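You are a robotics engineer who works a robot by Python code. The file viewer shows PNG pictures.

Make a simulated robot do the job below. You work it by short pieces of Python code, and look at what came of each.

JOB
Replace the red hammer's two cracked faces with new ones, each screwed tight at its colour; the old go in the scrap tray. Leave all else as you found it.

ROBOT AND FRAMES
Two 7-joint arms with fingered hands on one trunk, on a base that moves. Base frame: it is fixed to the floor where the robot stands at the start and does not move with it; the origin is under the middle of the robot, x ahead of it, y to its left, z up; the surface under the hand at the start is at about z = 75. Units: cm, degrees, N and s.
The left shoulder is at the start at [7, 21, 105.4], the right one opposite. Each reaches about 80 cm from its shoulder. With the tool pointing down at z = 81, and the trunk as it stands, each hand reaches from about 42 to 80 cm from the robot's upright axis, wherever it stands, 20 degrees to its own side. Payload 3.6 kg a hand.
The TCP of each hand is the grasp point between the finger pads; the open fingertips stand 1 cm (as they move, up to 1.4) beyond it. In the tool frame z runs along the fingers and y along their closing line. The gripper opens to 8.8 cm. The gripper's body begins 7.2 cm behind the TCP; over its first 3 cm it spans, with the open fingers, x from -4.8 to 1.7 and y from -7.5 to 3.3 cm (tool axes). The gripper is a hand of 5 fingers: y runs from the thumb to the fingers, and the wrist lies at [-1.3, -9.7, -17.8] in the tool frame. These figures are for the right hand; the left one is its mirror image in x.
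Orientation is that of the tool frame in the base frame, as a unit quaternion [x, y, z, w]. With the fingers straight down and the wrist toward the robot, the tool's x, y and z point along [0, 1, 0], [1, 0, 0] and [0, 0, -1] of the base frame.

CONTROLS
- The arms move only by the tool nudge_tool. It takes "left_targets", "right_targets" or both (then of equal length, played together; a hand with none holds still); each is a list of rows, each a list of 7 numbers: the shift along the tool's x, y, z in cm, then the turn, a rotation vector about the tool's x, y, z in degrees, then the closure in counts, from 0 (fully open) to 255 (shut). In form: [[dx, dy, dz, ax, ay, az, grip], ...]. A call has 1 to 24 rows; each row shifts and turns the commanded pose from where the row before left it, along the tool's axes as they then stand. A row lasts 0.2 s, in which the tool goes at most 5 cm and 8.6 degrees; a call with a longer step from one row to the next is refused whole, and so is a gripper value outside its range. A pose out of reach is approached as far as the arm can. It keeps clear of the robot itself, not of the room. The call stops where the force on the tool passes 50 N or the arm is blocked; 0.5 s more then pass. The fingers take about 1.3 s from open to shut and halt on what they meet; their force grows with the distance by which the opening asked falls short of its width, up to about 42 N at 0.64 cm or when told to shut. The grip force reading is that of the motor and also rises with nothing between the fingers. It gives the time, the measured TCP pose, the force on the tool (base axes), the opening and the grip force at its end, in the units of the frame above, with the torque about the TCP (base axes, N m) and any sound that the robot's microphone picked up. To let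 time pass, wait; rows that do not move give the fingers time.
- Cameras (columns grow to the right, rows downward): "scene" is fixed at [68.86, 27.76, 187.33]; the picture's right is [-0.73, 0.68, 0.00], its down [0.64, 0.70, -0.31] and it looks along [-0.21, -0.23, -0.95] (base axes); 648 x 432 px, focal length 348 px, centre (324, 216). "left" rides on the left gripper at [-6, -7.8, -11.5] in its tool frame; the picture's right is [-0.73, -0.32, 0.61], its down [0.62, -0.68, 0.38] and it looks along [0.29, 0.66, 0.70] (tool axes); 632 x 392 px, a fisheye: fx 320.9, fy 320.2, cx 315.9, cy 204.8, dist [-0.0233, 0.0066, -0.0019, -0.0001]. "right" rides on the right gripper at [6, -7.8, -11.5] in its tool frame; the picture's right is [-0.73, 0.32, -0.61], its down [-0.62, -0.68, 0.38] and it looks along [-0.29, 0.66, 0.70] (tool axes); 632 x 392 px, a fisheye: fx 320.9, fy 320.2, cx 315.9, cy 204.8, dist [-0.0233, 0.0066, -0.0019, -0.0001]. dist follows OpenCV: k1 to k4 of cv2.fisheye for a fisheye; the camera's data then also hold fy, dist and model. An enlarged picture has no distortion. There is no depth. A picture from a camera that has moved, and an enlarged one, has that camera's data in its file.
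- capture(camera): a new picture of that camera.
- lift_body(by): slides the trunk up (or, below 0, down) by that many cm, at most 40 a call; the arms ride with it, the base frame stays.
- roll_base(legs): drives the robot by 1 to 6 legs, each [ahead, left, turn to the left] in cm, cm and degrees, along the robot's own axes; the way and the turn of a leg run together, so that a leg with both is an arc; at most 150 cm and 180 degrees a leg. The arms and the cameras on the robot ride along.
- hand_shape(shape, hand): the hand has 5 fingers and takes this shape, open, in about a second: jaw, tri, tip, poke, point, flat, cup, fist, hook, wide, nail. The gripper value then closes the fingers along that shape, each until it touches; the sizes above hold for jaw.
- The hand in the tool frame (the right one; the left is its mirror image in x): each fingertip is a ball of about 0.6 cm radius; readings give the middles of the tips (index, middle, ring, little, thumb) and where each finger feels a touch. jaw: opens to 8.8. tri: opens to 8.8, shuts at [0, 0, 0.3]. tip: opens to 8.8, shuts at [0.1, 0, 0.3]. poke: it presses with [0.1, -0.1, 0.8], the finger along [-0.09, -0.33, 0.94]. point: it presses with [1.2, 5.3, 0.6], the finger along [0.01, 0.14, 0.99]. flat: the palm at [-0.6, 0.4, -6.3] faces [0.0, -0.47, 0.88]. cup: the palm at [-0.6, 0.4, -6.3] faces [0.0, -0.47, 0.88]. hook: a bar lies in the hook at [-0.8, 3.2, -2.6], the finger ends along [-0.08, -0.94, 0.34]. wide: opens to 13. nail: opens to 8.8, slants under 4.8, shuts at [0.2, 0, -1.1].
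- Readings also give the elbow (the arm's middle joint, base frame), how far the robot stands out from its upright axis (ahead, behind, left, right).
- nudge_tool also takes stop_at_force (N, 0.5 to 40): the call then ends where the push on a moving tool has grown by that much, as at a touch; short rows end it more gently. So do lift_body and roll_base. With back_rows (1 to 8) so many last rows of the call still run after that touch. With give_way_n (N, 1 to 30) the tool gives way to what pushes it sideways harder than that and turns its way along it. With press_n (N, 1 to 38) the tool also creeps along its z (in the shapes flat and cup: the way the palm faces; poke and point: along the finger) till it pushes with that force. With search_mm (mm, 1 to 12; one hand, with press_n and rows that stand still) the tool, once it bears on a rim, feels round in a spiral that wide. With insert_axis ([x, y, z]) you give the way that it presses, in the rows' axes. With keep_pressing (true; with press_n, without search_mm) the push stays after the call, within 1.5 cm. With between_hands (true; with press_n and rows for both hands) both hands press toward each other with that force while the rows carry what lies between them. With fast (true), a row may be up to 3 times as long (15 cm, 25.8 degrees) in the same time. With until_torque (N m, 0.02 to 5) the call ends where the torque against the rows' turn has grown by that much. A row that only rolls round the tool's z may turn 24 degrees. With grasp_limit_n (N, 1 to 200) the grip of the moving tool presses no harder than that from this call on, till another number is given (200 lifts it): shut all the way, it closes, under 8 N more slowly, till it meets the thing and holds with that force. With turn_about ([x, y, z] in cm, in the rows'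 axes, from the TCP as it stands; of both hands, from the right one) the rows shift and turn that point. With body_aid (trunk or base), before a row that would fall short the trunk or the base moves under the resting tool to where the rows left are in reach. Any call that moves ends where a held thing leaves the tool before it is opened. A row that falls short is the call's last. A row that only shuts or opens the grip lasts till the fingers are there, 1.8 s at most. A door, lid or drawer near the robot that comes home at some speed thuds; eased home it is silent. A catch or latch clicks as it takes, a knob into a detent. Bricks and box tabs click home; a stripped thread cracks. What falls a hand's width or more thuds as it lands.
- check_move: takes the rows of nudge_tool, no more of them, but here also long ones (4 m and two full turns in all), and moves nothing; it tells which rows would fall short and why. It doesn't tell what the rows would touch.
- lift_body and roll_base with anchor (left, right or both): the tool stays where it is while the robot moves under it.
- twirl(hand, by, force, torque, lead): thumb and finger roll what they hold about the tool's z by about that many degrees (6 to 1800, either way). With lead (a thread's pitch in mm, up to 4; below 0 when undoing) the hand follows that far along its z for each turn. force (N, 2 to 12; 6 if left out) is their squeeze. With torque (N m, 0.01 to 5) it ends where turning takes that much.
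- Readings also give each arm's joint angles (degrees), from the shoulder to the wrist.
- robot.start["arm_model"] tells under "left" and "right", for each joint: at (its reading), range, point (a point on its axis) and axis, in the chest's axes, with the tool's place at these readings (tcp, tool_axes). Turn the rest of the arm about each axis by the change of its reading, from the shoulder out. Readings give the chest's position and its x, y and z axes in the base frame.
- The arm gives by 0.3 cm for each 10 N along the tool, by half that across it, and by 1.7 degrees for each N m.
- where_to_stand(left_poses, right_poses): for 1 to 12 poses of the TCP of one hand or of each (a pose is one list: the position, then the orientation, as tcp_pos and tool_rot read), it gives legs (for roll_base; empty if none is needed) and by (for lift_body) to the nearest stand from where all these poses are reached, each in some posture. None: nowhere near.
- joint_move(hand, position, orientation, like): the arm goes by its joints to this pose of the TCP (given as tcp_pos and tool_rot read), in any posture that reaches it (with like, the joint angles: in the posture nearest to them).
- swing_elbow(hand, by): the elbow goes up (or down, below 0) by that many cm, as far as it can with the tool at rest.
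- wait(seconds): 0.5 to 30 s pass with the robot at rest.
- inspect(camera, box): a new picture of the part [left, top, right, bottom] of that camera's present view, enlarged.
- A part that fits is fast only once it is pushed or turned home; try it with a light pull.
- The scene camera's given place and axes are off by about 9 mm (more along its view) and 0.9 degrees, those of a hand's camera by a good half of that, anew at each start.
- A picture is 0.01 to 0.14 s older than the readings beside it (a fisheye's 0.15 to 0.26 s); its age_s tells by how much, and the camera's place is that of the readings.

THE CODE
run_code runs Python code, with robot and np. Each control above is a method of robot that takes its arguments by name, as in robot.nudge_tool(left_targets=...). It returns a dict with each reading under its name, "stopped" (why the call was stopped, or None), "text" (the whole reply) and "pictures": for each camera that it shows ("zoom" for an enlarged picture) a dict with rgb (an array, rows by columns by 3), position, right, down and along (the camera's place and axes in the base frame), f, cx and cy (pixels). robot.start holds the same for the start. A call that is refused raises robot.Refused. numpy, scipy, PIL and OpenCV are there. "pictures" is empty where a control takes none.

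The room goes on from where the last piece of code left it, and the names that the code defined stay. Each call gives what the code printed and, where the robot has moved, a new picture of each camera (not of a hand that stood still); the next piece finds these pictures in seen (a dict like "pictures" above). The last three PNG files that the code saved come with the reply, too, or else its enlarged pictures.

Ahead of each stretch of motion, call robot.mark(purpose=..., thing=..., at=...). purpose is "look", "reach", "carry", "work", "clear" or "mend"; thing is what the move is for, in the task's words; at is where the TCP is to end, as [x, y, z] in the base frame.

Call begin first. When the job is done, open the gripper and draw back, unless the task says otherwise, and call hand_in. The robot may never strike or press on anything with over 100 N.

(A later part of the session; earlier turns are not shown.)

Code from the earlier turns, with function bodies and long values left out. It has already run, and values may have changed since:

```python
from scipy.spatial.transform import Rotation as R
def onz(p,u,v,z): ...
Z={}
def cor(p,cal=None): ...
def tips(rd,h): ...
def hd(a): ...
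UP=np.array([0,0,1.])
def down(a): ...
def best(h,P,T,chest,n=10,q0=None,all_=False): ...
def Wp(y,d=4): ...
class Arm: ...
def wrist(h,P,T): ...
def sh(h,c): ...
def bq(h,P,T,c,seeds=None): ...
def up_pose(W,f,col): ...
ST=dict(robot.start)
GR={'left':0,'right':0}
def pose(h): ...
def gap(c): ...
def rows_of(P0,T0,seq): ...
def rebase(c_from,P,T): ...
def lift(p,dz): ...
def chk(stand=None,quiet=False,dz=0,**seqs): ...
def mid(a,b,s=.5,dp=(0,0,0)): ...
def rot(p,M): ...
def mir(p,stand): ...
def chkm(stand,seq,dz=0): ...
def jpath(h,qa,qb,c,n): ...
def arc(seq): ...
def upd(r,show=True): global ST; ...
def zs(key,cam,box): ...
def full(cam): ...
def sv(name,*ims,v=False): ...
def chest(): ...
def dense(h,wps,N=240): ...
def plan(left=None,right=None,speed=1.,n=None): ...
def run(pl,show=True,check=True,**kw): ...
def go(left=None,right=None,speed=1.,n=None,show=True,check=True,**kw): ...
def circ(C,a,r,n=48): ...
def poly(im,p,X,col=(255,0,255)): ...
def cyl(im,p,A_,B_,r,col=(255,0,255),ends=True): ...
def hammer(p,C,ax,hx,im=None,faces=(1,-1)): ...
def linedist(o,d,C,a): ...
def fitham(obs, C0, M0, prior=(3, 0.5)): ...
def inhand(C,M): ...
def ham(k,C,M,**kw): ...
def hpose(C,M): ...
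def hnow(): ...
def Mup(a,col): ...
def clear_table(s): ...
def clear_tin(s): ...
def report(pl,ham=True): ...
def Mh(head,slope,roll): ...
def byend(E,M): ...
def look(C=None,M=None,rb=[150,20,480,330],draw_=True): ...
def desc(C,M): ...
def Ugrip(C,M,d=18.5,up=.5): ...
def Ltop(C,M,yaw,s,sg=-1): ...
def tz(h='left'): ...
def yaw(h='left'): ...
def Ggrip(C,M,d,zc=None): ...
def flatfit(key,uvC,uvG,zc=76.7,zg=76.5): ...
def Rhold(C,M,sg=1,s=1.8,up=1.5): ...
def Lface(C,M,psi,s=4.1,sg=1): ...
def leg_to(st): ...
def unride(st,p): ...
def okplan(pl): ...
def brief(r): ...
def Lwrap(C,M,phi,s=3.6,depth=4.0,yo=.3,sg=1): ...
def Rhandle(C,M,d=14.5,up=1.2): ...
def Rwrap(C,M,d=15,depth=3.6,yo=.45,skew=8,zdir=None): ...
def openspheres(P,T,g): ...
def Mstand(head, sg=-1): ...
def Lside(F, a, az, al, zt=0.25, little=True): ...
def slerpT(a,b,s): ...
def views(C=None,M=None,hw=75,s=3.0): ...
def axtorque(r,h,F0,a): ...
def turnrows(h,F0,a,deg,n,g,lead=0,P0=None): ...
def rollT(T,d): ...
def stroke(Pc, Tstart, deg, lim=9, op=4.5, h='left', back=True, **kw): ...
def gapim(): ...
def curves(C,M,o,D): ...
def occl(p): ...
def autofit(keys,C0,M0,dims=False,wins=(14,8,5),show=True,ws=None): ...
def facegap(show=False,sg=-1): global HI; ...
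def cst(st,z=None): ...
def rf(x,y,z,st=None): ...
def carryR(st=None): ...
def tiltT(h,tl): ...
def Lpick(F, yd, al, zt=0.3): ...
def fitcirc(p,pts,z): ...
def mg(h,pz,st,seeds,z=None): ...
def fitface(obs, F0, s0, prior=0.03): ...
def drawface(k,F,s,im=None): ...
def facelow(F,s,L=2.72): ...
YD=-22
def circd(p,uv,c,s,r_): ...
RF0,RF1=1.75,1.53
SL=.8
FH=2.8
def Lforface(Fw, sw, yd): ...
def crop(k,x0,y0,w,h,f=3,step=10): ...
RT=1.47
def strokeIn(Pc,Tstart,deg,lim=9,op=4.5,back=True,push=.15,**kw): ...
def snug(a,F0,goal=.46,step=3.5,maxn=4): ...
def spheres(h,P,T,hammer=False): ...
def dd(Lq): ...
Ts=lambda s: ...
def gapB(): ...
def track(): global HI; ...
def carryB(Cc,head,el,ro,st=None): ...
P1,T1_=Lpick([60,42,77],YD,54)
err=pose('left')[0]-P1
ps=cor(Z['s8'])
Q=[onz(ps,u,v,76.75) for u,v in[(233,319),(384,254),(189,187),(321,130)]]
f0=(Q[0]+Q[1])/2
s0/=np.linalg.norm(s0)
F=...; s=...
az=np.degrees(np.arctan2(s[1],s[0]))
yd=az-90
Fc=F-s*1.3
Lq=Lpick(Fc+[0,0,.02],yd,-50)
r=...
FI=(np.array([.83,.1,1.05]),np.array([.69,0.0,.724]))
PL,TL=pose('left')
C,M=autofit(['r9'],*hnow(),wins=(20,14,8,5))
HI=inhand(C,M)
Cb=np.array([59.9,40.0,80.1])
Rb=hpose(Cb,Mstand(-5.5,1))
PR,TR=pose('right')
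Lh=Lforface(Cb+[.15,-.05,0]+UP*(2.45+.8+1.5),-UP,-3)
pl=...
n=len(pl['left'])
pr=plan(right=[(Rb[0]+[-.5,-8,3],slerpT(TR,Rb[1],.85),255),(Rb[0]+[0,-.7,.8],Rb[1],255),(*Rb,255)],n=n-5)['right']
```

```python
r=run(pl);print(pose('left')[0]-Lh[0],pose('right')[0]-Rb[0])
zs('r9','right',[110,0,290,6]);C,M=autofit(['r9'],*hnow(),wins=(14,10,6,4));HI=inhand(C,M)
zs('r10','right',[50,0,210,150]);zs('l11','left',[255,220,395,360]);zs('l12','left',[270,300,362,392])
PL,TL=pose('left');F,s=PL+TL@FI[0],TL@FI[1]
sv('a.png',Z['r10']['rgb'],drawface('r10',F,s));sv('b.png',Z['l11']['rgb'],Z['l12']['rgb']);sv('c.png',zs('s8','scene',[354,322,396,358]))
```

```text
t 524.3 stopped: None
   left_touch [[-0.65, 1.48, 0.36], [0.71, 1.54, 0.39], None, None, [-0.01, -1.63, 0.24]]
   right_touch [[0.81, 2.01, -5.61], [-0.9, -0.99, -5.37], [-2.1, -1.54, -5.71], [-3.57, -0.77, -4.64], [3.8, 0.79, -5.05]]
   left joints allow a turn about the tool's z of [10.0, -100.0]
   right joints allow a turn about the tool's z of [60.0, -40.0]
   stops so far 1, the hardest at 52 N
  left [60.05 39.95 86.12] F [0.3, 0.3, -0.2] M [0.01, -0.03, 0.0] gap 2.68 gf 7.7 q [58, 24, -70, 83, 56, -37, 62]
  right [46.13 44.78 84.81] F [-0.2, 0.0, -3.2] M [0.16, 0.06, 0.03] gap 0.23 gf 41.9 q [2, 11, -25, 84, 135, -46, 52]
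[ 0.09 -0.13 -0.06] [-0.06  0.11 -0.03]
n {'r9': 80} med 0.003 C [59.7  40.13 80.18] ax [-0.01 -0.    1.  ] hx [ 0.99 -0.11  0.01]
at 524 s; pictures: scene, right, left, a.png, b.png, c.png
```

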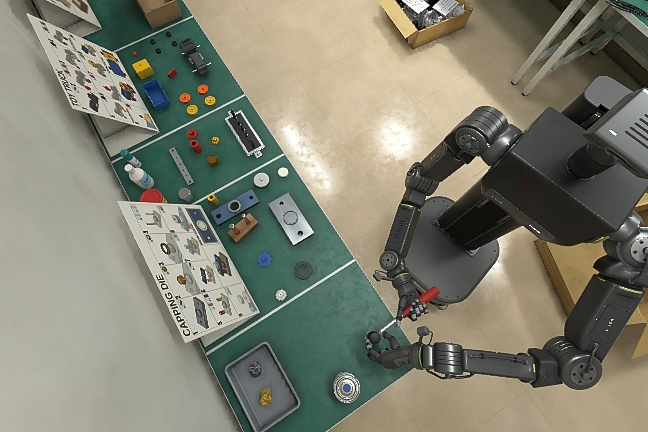

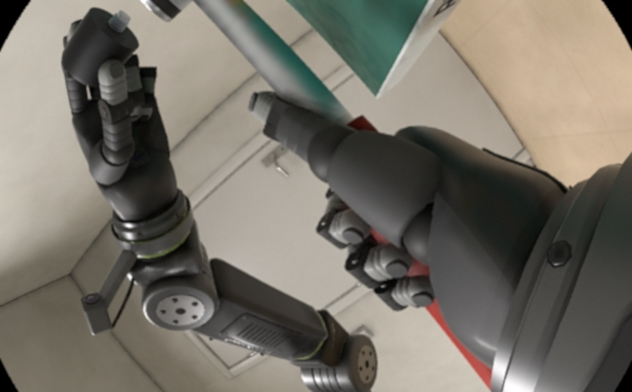

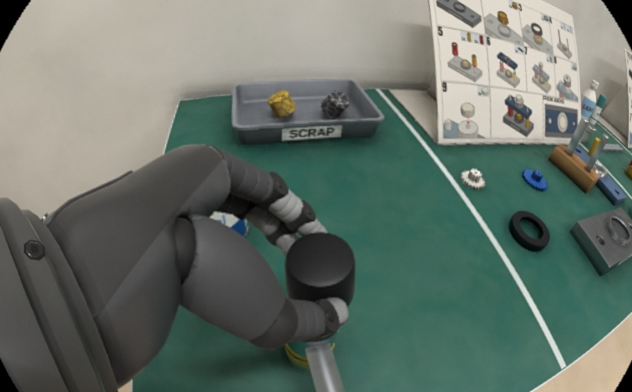

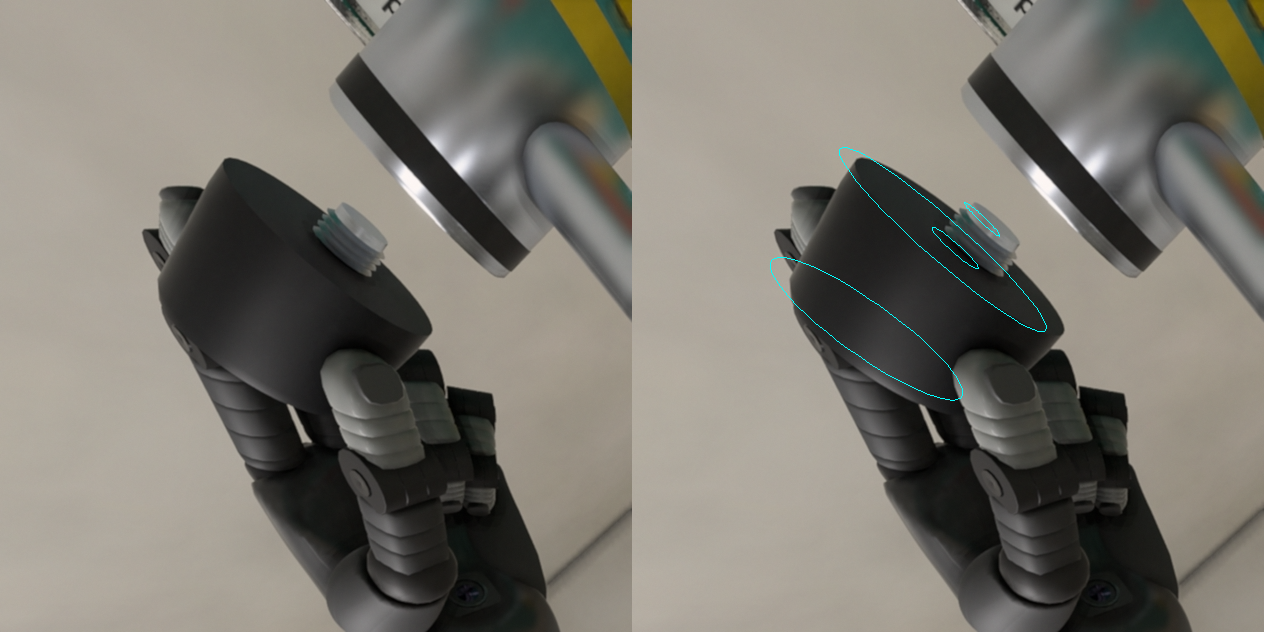

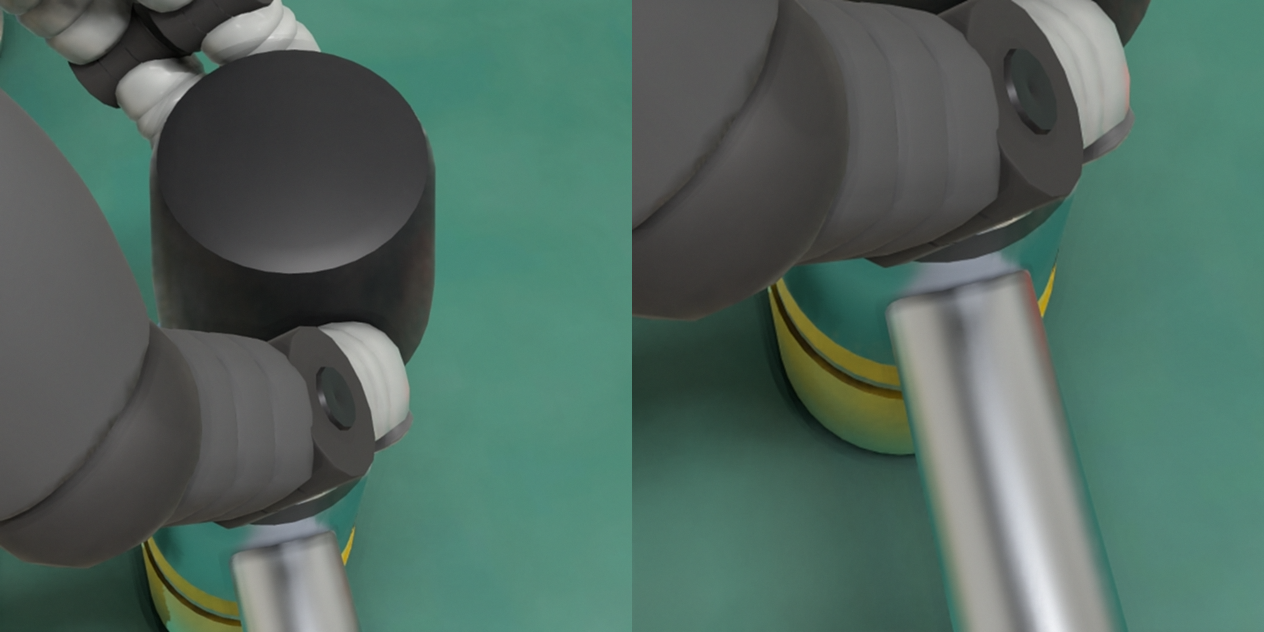

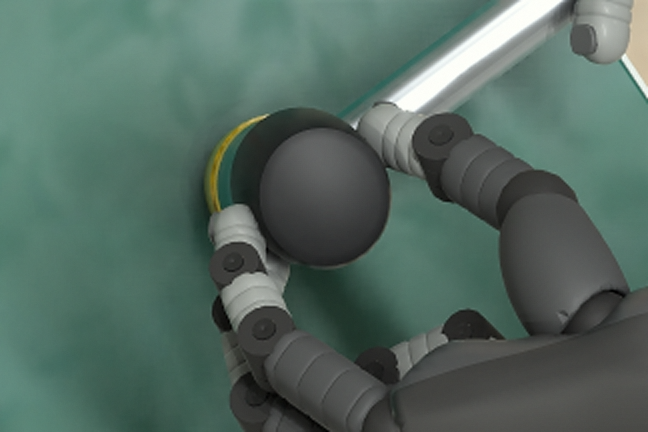

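```python
im=crop('r10',140,140,310,290,3).astype(float);sv('a.png',(255*(im/255)**.55).astype(np.uint8))
```

```text
at 524 s; pictures: a.png
```

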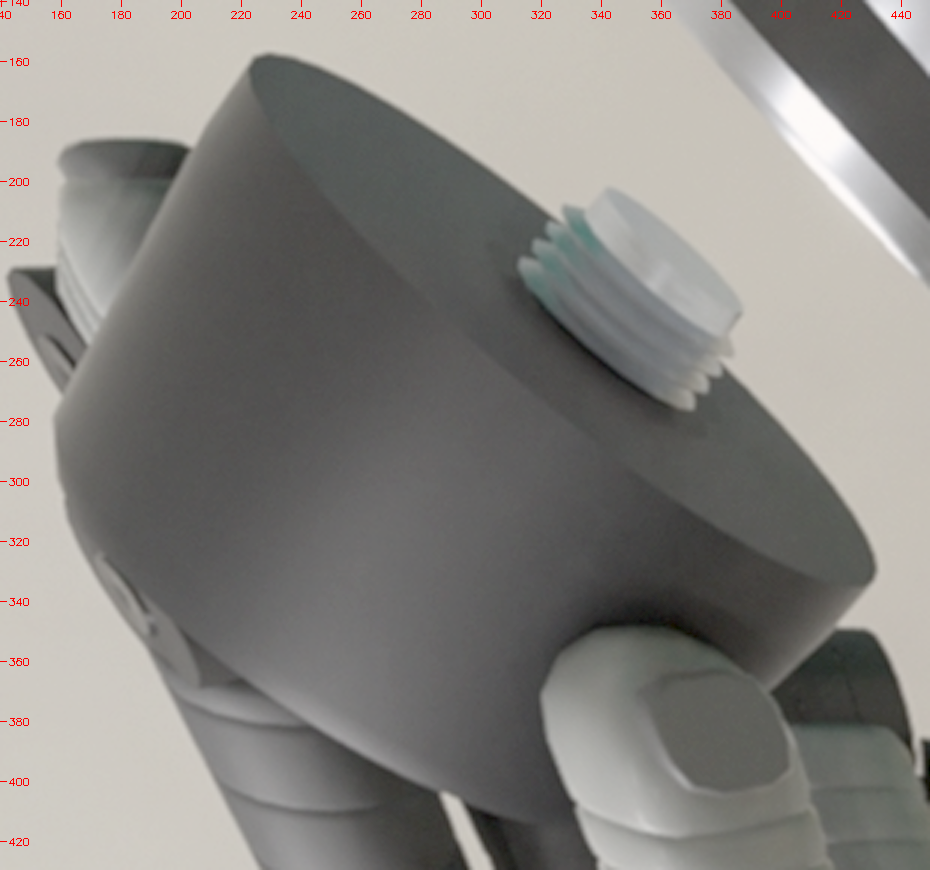

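```python
cv_=lambda pts,x0=140,y0=140,f=3:[(x0+(u+.5)/f-.5,y0+(v+.5)/f-.5) for u,v in pts]
oR=[('r10',('circ',0,RF0),cv_([(252,68),(272,54),(380,97),(500,175),(790,435),(850,512),(876,568),(850,587),(740,550),(600,442),(450,318),(320,190)])),
 ('r10',('circ',0.03,.5),cv_([(518,262),(600,358),(692,410)])),('r10',('circ',SL,.4),cv_([(610,187),(690,245),(742,310)])),('r10',('side',),cv_([(190,178),(100,340),(820,640)]))]
oL=[('l11',('circ',-FH,RT),[(157,155),(200,77),(285,50),(375,75),(428,155),(395,235),(295,273),(205,240)]),('l11',('side',),[(151,200),(154,270),(435,210),(433,285)]),('l11',('circ',0,RF0),[(415,352),(160,322)])]
oS=[('s8',('circ',-FH,RT),[(260,196),(322,127),(390,196),(326,265)]),('s8',('circ',0,RF0),[(230,185),(255,125),(305,108)])]
Fa,sa=fitface(oR+oL+oS,F,s);print('all',Fa,sa.round(3));sv('a.png',drawface('r10',Fa,sa),drawface('l11',Fa,sa))
out={}
for nm,o,ks in(('R',oR,['r10','r9']),('L',oL,['l11','l12'])):
    f_,s_=fitface(o,Fa,sa,prior=.05);c_,m_=autofit(ks,C+([.2,-.1,0] if nm=='L' else [0,0,0]),M,wins=(14,10,8,5));hole=c_+m_[:,1]*2.42;tip=f_+s_*SL
    v=hole-cor(Z[ks[0]])['position'];v[2]=0;v/=np.linalg.norm(v);w=np.cross(UP,v);d=hole-tip
    print(nm,'tip',tip,s_.round(3),'hole',hole,m_[:,1].round(3),'d',d,'lateral',round(d@w,2),w);out[nm]=(w[:2],d@w)
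dl=np.linalg.solve(np.array([o[0] for o in out.values()]),[o[1] for o in out.values()]);print(dl)
```

```text
face rms 0.037 0.09
all [59.87 39.89 84.61] [-0.04 -0.05 -1.  ]
face rms 0.015 0.05
n {'r10': 53, 'r9': 80} med 0.005 C [59.71 40.13 80.18] ax [-0.01 -0.    1.  ] hx [ 0.99 -0.11  0.01] 
R tip [59.73 39.78 83.78] [-0.03 -0.06 -1.  ] hole [59.69 40.13 82.6 ] [-0.01 -0.    1.  ] d [-0.04  0.34 -1.18] lateral 0.3 [-0.58  0.82  0.  ]
face rms 0.019 0.04
n {'l11': 36, 'l12': 43} med 0.004 C [60.04 40.04 79.87] ax [-0.01 -0.01  1.  ] hx [ 0.99 -0.13  0.01] 
L tip [59.96 39.78 83.89] [-0.   -0.08 -1.  ] hole [60.02 40.01 82.29] [-0.01 -0.01  1.  ] d [ 0.06  0.23 -1.61] lateral 0.23 [ 0.47  0.88 -0.  ]
[-0.09  0.31]
at 524 s; pictures: a.png, fit.png
```

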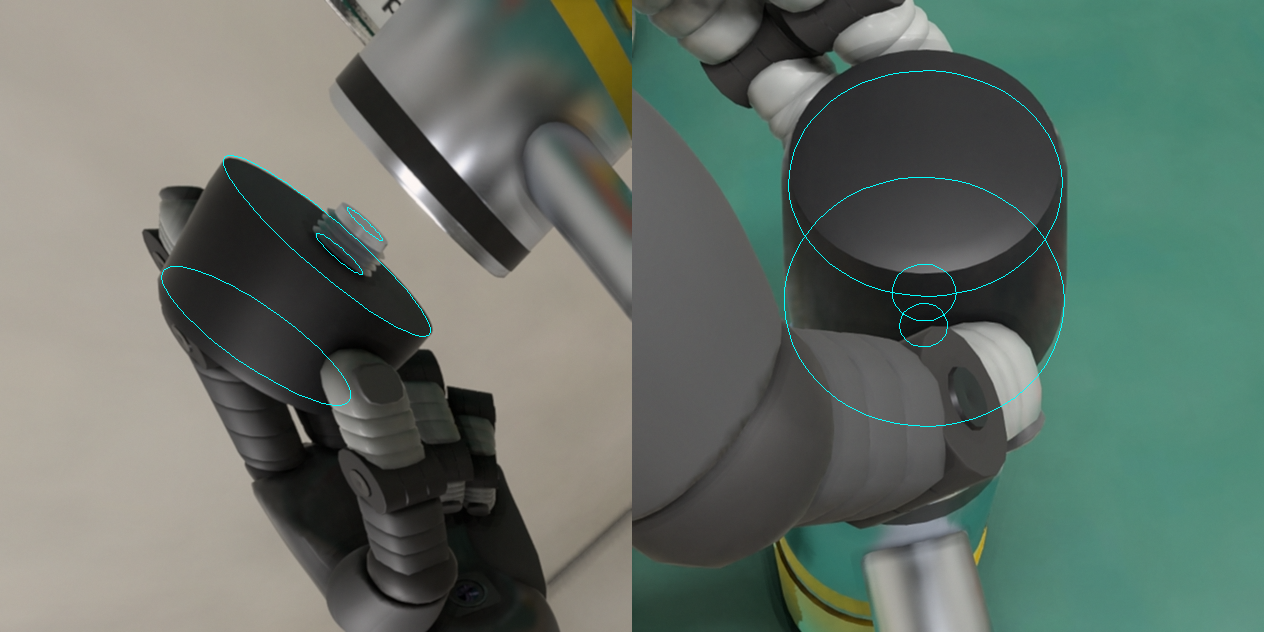

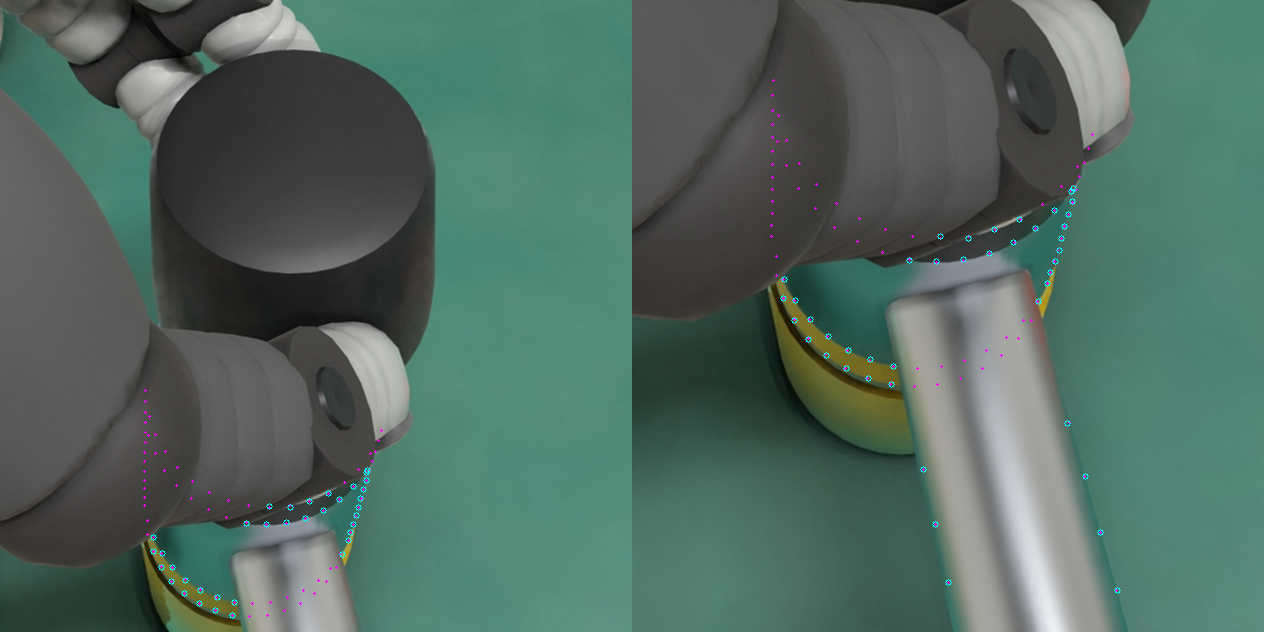

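```python
import inspect as _i
a=zs('r10','right',[50,0,210,150]);b=zs('l12','left',[255,220,395,360])
PL,TL=pose('left')
Fw=PL+TL@FI[0];sw=TL@FI[1];print(Fw,sw)
try:print('oL',oL,'oR',oR)
except Exception as e:print(e)
print('RF0',RF0,'RF1',RF1,'SL',SL)
sv('a.png',Z['r10']['rgb'],Z['l12']['rgb'])
sv('b.png',full('scene')['rgb'])
```

```text
[60.14 39.83 84.79] [ 0.  0. -1.]
oL [('l11', ('circ', -2.8, 1.47), [(157, 155), (200, 77), (285, 50), (375, 75), (428, 155), (395, 235), (295, 273), (205, 240)]), ('l11', ('side',), [(151, 200), (154, 270), (435, 210), (433, 285)]), ('l11', ('circ', 0, 1.75), [(415, 352), (160, 322)])] oR [('r10', ('circ', 0, 1.75), [(223.66666666666669, 162.33333333333334), (230.33333333333331, 157.66666666666666), (266.3333333333333, 172.0), (306.33333333333337, 198.0), (403.0, 284.66666666666663), (423.0, 310.33333333333337), (431.6666666666667, 329.0), (423.0, 335.33333333333337), (386.33333333333337, 323.0), (339.66666666666663, 287.0), (289.66666666666663, 245.66666666666669), (246.33333333333331, 203.0)]), ('r10', ('circ', 0.03, 0.5), [(312.33333333333337, 227.0), (339.66666666666663, 259.0), (370.33333333333337, 276.33333333333337)]), ('r10', ('circ', 0.8, 0.4), [(343.0, 202.0), (369.66666666666663, 221.33333333333331), (387.0, 243.0)]), ('r10', ('side',), [(203.0, 199.0), (173.0, 253.0), (413.0, 353.0)])]
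RF0 1.75 RF1 1.53 SL 0.8
at 524 s; pictures: a.png, b.png
```

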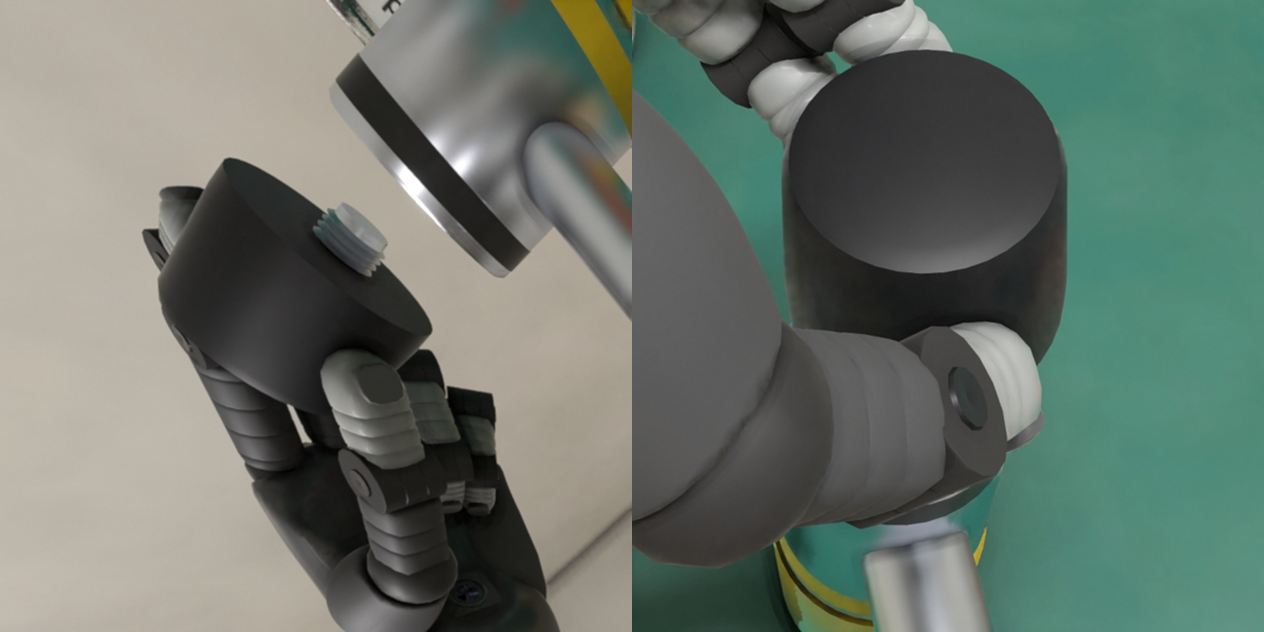

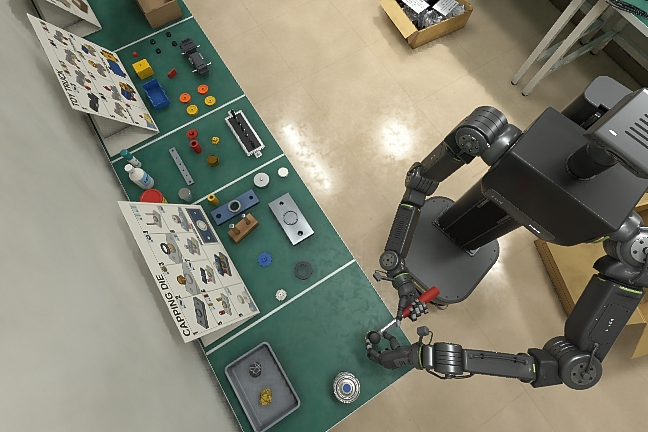

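```python
s=np.array([-.025,-.07,-1]);s/=np.linalg.norm(s);st_=np.array([.01,0,-1.]);st_/=np.linalg.norm(st_)
tip=np.array([59.96,39.78,83.89])
PL,TL=pose('left')
FI=(TL.T@(tip-s*SL-PL),TL.T@s);print(FI)
v=np.cross(s,st_);Rr=R.from_rotvec(v/np.linalg.norm(v)*np.arcsin(np.linalg.norm(v))).as_matrix()
tip2=tip+np.array([-.09,.31,-.85])
Pn=tip2+Rr@(PL-tip);Tn=Rr@TL
print(Pn,Tn[:,2])
robot.mark(purpose='carry',thing='new black face',at=[float(x) for x in Pn])
pl=plan(left=[(Pn,Tn,255)],n=5)
r=run(pl,stop_at_force=3)
a=zs('r10','right',[50,0,210,150]);b=zs('l12','left',[255,220,395,360])
sv('a.png',Z['r10']['rgb'],Z['l12']['rgb'])
```

```text
(array([ 0.9 , -0.06,  1.12]), array([ 0.63, -0.02,  0.77]))
[59.88 40.1  85.28] [-0.01 -0.63 -0.77]
t 525.7 stopped: None
   left_touch [[-0.65, 1.51, 0.26], [0.72, 1.46, 0.36], None, None, [-0.03, -1.77, 0.35]]
   right_touch [[0.9, 2.03, -5.6], [-0.9, -0.99, -5.4], [-2.24, -1.51, -5.7], [-3.6, -0.82, -4.59], [3.79, 0.78, -5.17]]
   left joints allow a turn about the tool's z of [20.0, -100.0]
   stops so far 1, the hardest at 52 N
  left [59.94 40.12 85.34] F [0.0, 0.2, 0.9] M [-0.01, -0.01, -0.01] gap 2.68 gf 7.2 q [58, 24, -70, 84, 51, -39, 64]
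  right [46.13 44.78 84.81] F [0.0, -0.1, -3.0] M [0.12, 0.05, -0.01] gap 0.23 gf 41.7 q [2, 11, -25, 84, 135, -46, 52]
at 526 s; pictures: scene, left, a.png
```

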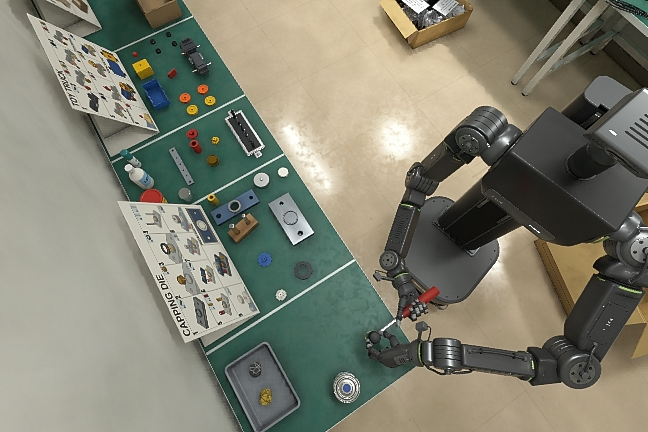

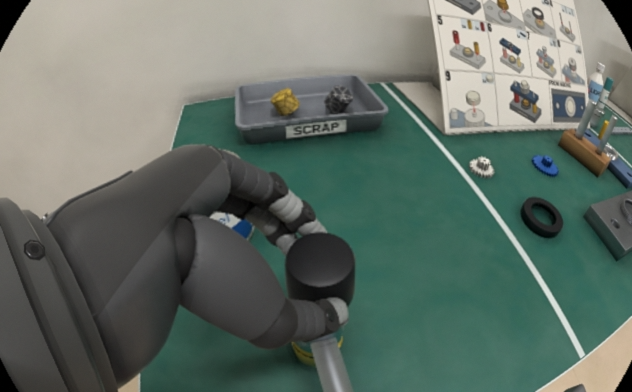

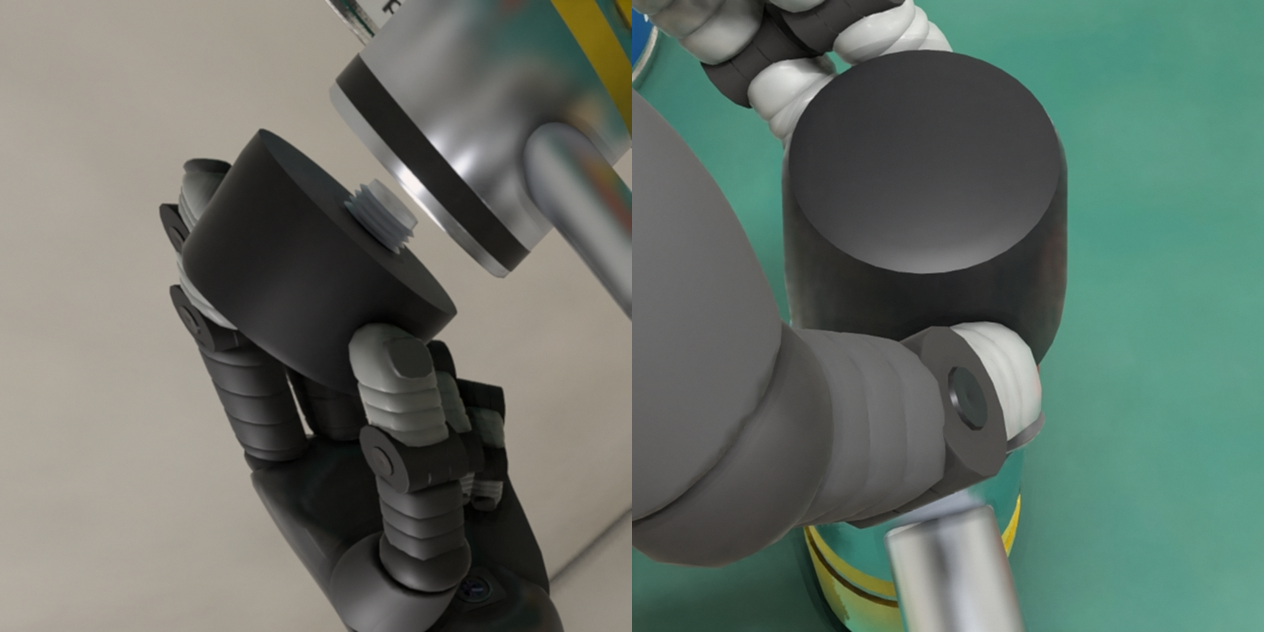

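```python
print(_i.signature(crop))
b=zs('l13','left',[270,300,362,392])
c=zs('r11','right',[85,15,195,110])
PL,TL=pose('left');Fw=PL+TL@FI[0];sw=TL@FI[1];print(Fw,sw,Fw+sw*SL)
sv('a.png',drawface('r11',Fw,sw),drawface('l12',Fw,sw))
C,M=hnow();print(C,M[:,1])
Cr,Mr=autofit(['r11'],C,M)
sv('b.png',Z['r11']['rgb'],Z['l13']['rgb'])
```

```text
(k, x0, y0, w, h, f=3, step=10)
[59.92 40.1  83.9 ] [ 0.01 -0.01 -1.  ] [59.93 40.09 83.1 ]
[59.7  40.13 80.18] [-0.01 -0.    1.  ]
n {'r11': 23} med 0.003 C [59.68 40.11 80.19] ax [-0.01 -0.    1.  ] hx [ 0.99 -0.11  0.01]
at 526 s; pictures: a.png, fit.png, b.png
```

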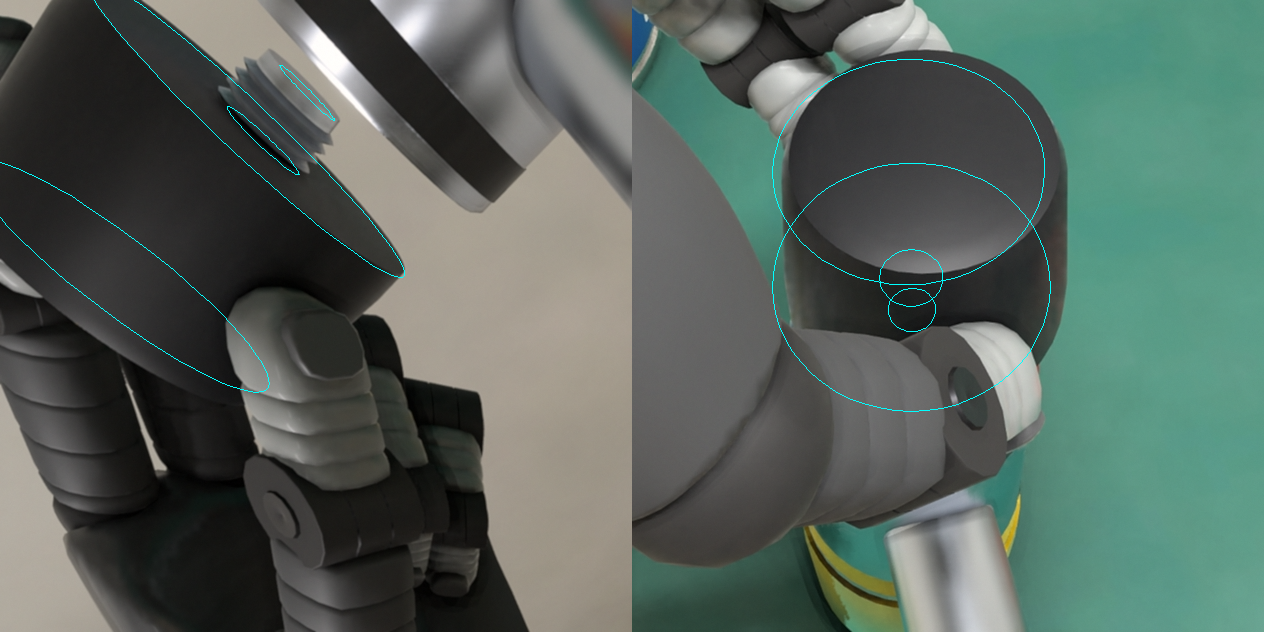

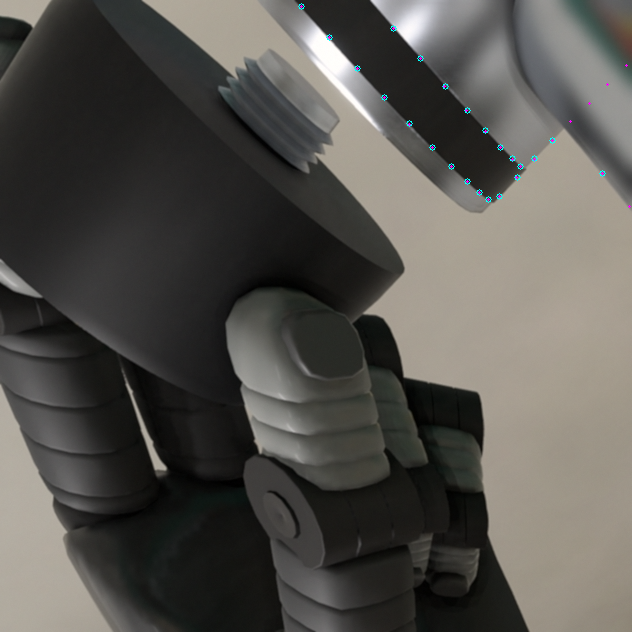

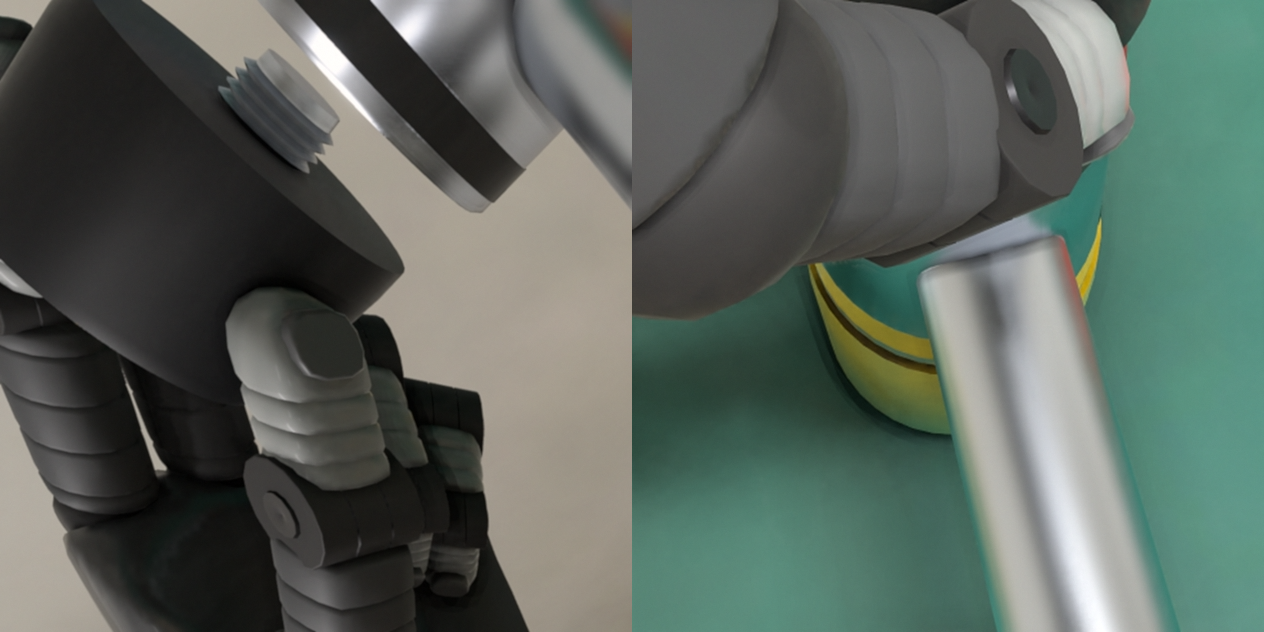

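```python
Z['l11']=Z['l12']
FL,sL=fitface(oL,Fw,sw)
print('L face',FL,sL,'tip',FL+sL*SL)
CL,ML=autofit(['l13'],np.array([60.04,40.04,80.0]),M)
sv('a.png',crop('r10',240,110,230,230,f=4))
```

```text
face rms 0.019 0.04
L face [59.76 39.97 83.96] [ 0.03 -0.01 -1.  ] tip [59.79 39.96 83.16]
n {'l13': 33} med 0.017 C [59.8  40.26 79.87] ax [-0.06  0.08  0.99] hx [ 0.99 -0.1   0.06]
at 526 s; pictures: fit.png, a.png
```

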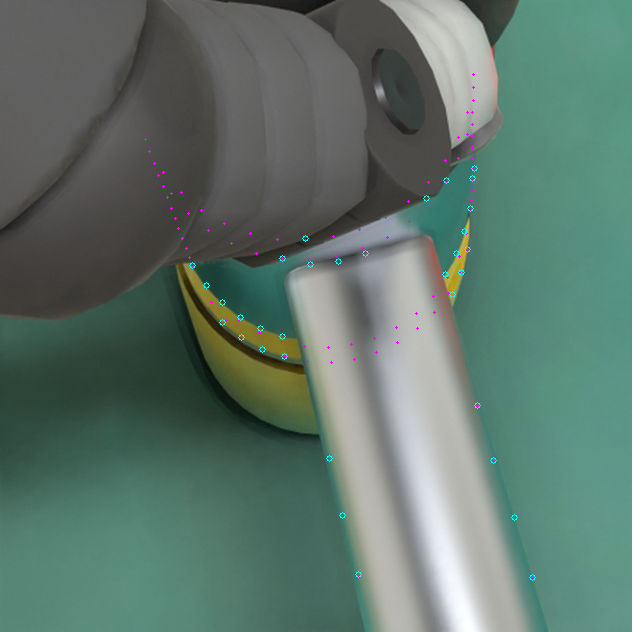

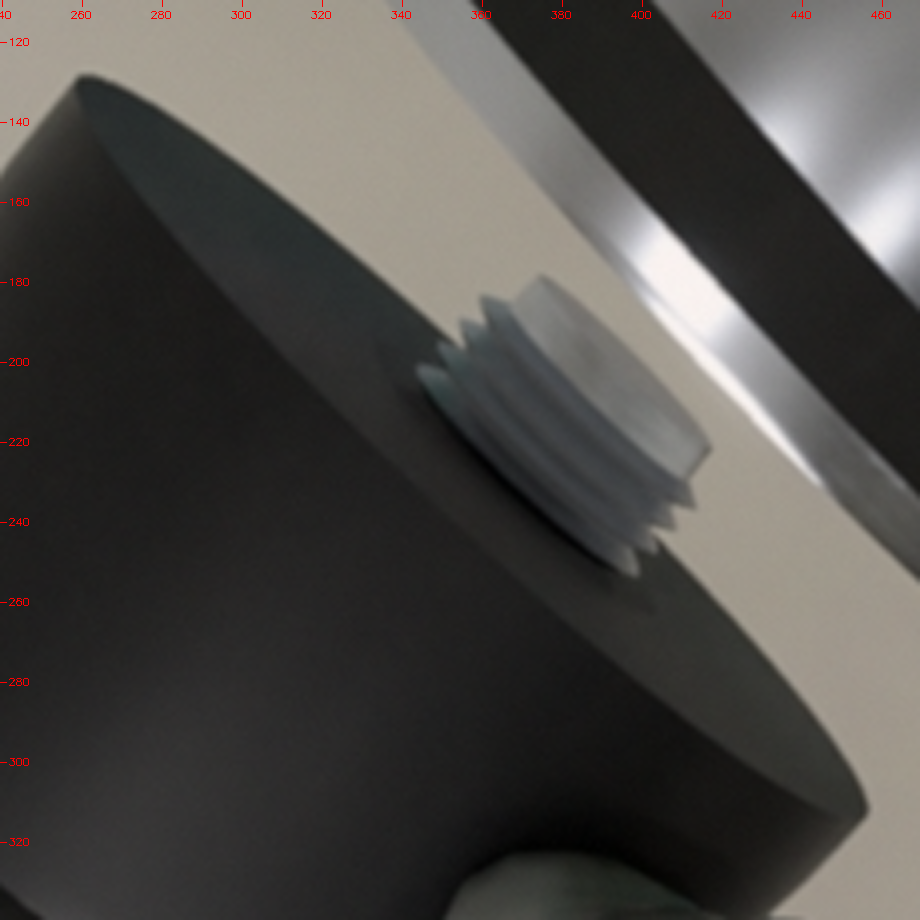

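```python
f4=lambda L:[(240+x/4,110+y/4) for x,y in L]
oR=[('r10',('circ',0,1.75),f4([(84,75),(130,91),(230,155),(330,235),(420,315),(700,582),(790,683),(848,765),(868,808),(848,818),(760,777),(640,683),(500,562),(330,398),(200,260),(110,145)])),
    ('r10',('circ',.8,.4),f4([(543,275),(640,357),(710,448)])),
    ('r10',('side',),f4([(40,125),(5,172),(820,865),(780,905)]))]
FR,sR=fitface(oR,Fw,sw)
print('R face',FR,sR,'tip',FR+sR*SL)
Cr,Mr=autofit(['r10'],C,M)
print('hole',Cr+Mr[:,1]*2.4)
sv('a.png',drawface('r10',FR,sR))
```

```text
face rms 0.01 0.02
R face [59.63 39.85 83.81] [ 0.01 -0.01 -1.  ] tip [59.63 39.84 83.01]
n {'r10': 53} med 0.007 C [59.73 40.14 80.19] ax [-0.01 -0.    1.  ] hx [ 0.99 -0.13  0.01] 
hole [59.7  40.14 82.59]
at 526 s; pictures: fit.png, a.png
```

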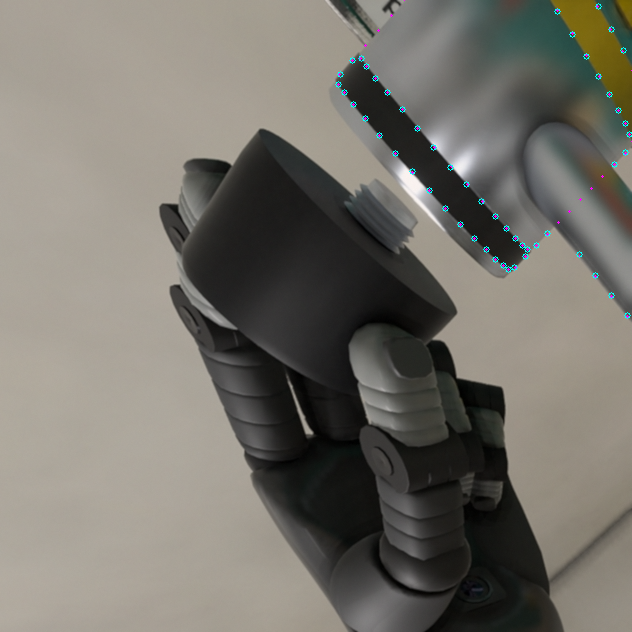

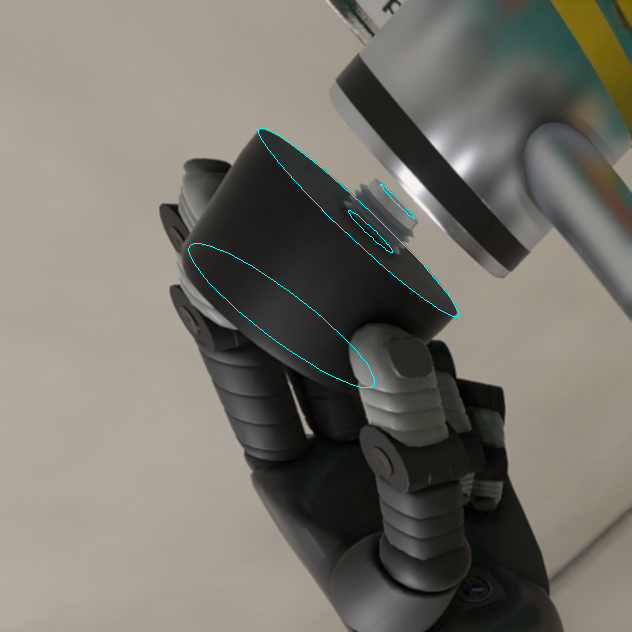

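```python
pr=cor(Z['r10']);pl_=cor(Z['l13'])
print(pr['position'],pl_['position'])
def lat(p,X):
    d=X-p['position'];d[2]=0;d/=np.linalg.norm(d);return d,np.array([-d[1],d[0],0])
dR,nR=lat(pr,FR.copy());dL,nL=lat(pl_,FL.copy());print(dR,nR,dL,nL)
print('R lateral',(Cr+Mr[:,1]*2.4-(FR+sR*SL))@nR,'depth',(Cr+Mr[:,1]*2.4-(FR+sR*SL))@dR)
for c0 in ([60.04,40.04,80.0],[59.9,40.2,80.0]):
    im=ham('l13',np.array(c0),Mr)
    print(type(im))
# constrained fit: head silhouette + bottom of yellow face in L
sv('a.png',crop('l13',140,130,380,330,f=3,step=20))
```

```text
[45.81 30.27 80.75] [51.89 43.21 98.16]
[0.82 0.57 0.  ] [-0.57  0.82  0.  ] [ 0.92 -0.38  0.  ] [0.38 0.92 0.  ]
R lateral 0.20271411816504928 depth 0.22224343238299957
<class 'numpy.ndarray'>
<class 'numpy.ndarray'>
at 526 s; pictures: a.png
```

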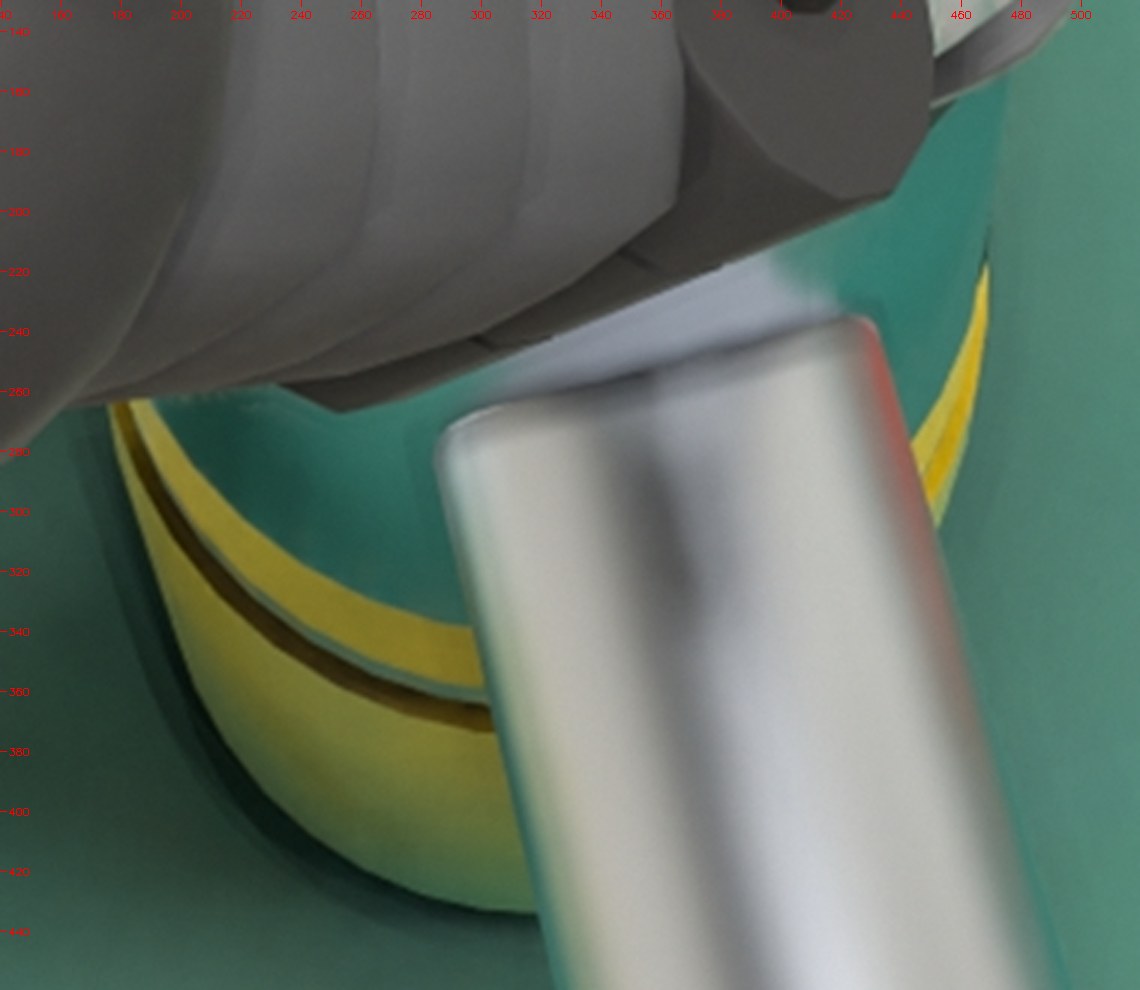

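```python
PL,TL=pose('left')
Pcmd=Pn.copy()
P1=PL+np.array([-.05,.21,-.12])
Pe=P1+np.array([0,0,-.72])
robot.mark(purpose='carry',thing='new black face',at=[float(x) for x in Pe])
r=run(plan(left=[(P1,TL,255)],n=2),stop_at_force=3)
a=zs('r10','right',[50,0,210,150])
PL2,TL2=pose('left');print(PL2-PL)
FR2=FR+(PL2-PL)
sv('a.png',drawface('r10',FR2,sR))
```

```text
t 526.3 stopped: None
   left_touch [[-0.7, 1.51, 0.36], [0.65, 1.5, 0.42], None, None, [-0.02, -1.8, 0.33]]
   right_touch [[0.89, 2.02, -5.6], [-0.89, -1.05, -5.4], [-2.25, -1.52, -5.63], [-3.6, -0.8, -4.61], [3.79, 0.79, -5.11]]
   left joints allow a turn about the tool's z of [20.0, -100.0]
   stops so far 1, the hardest at 52 N
  left [59.74 40.1  85.25] F [0.2, -0.3, -1.0] M [-0.01, 0.0, -0.03] gap 2.64 gf 7.8 q [58, 24, -70, 84, 51, -39, 64]
  right [46.13 44.78 84.81] F [0.7, 0.4, -3.5] M [0.1, 0.08, 0.01] gap 0.23 gf 41.5 q [2, 11, -25, 84, 135, -46, 52]
[-0.2  -0.02 -0.09]
at 526 s; pictures: scene, a.png
```

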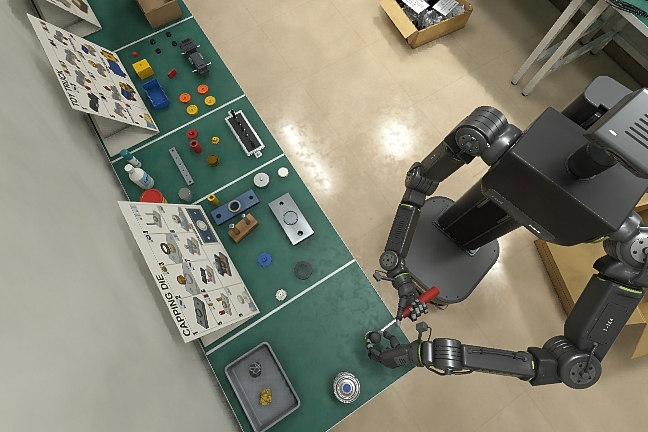

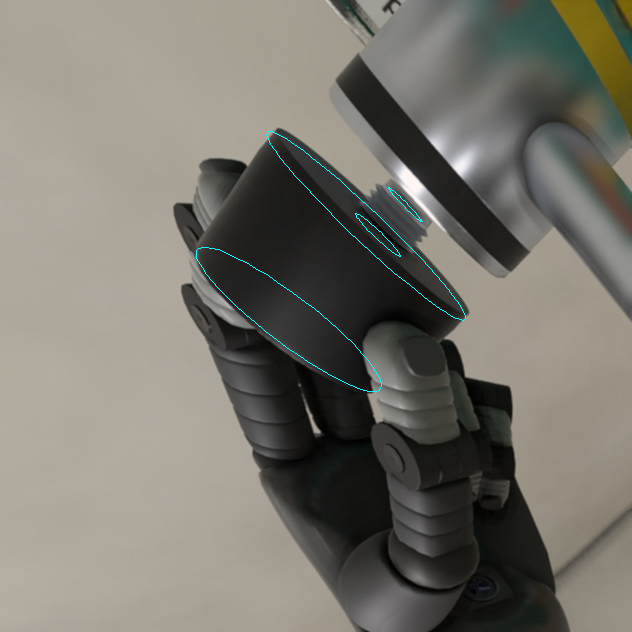

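```python
b=zs('l13','left',[270,300,362,392])
print(r['text'][:900])
sv('a.png',crop('r10',250,100,240,240,f=4))
sv('b.png',crop('l13',140,130,380,330,f=3,step=20))
print(pose('left'),Z['l13']['P'])
```

```text
time: 526.3
left_tcp_pos: [59.74, 40.1, 85.25]
left_tool_rot: [0.687, 0.643, -0.236, 0.243]
left_force: [0.2, -0.3, -1.0]
left_ft_torque: [-0.01, 0.0, -0.03]
left_finger_gap: 2.64
left_finger_force: 7.8
left_shape: tri
left_fingertips: [[-0.66, 1.89, 0.22], [0.66, 1.76, 0.39], [2.08, -0.29, -5.48], [3.08, -0.38, -5.99], [-0.04, -2.15, 0.24]]
left_touch: [[-0.7, 1.51, 0.36], [0.65, 1.5, 0.42], -, -, [-0.02, -1.8, 0.33]]
left_joint angles: [57.6, 24.0, -70.4, 84.1, 50.7, -38.7, 64.3]
left_elbow: [29.19, 73.63, 98.67]
right_tcp_pos: [46.13, 44.78, 84.81]
right_tool_rot: [-0.313, 0.004, -0.225, 0.923]
right_force: [0.7, 0.4, -3.5]
right_ft_torque: [0.1, 0.08, 0.01]
right_finger_gap: 0.23
right_finger_force: 41.5
right_shape: hook
right_fingertips: [[0.81, -0.43, -4.46], [-0.8, -1.19, -5.28], [-2.14, -1.75, -5.64], [-3.65, -0.82, -4.3], [5.73, 2.68, -3.25]]
right_touch: [[0.89, 2.02, -5.6], [
(array([59.74, 40.1 , 85.25]), array([[ 0.06,  1.  , -0.01],
       [ 0.77, -0.06, -0.64],
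       [-0.64,  0.03, -0.77]])) [59.74 40.1  85.25]
at 526 s; pictures: a.png, b.png
```

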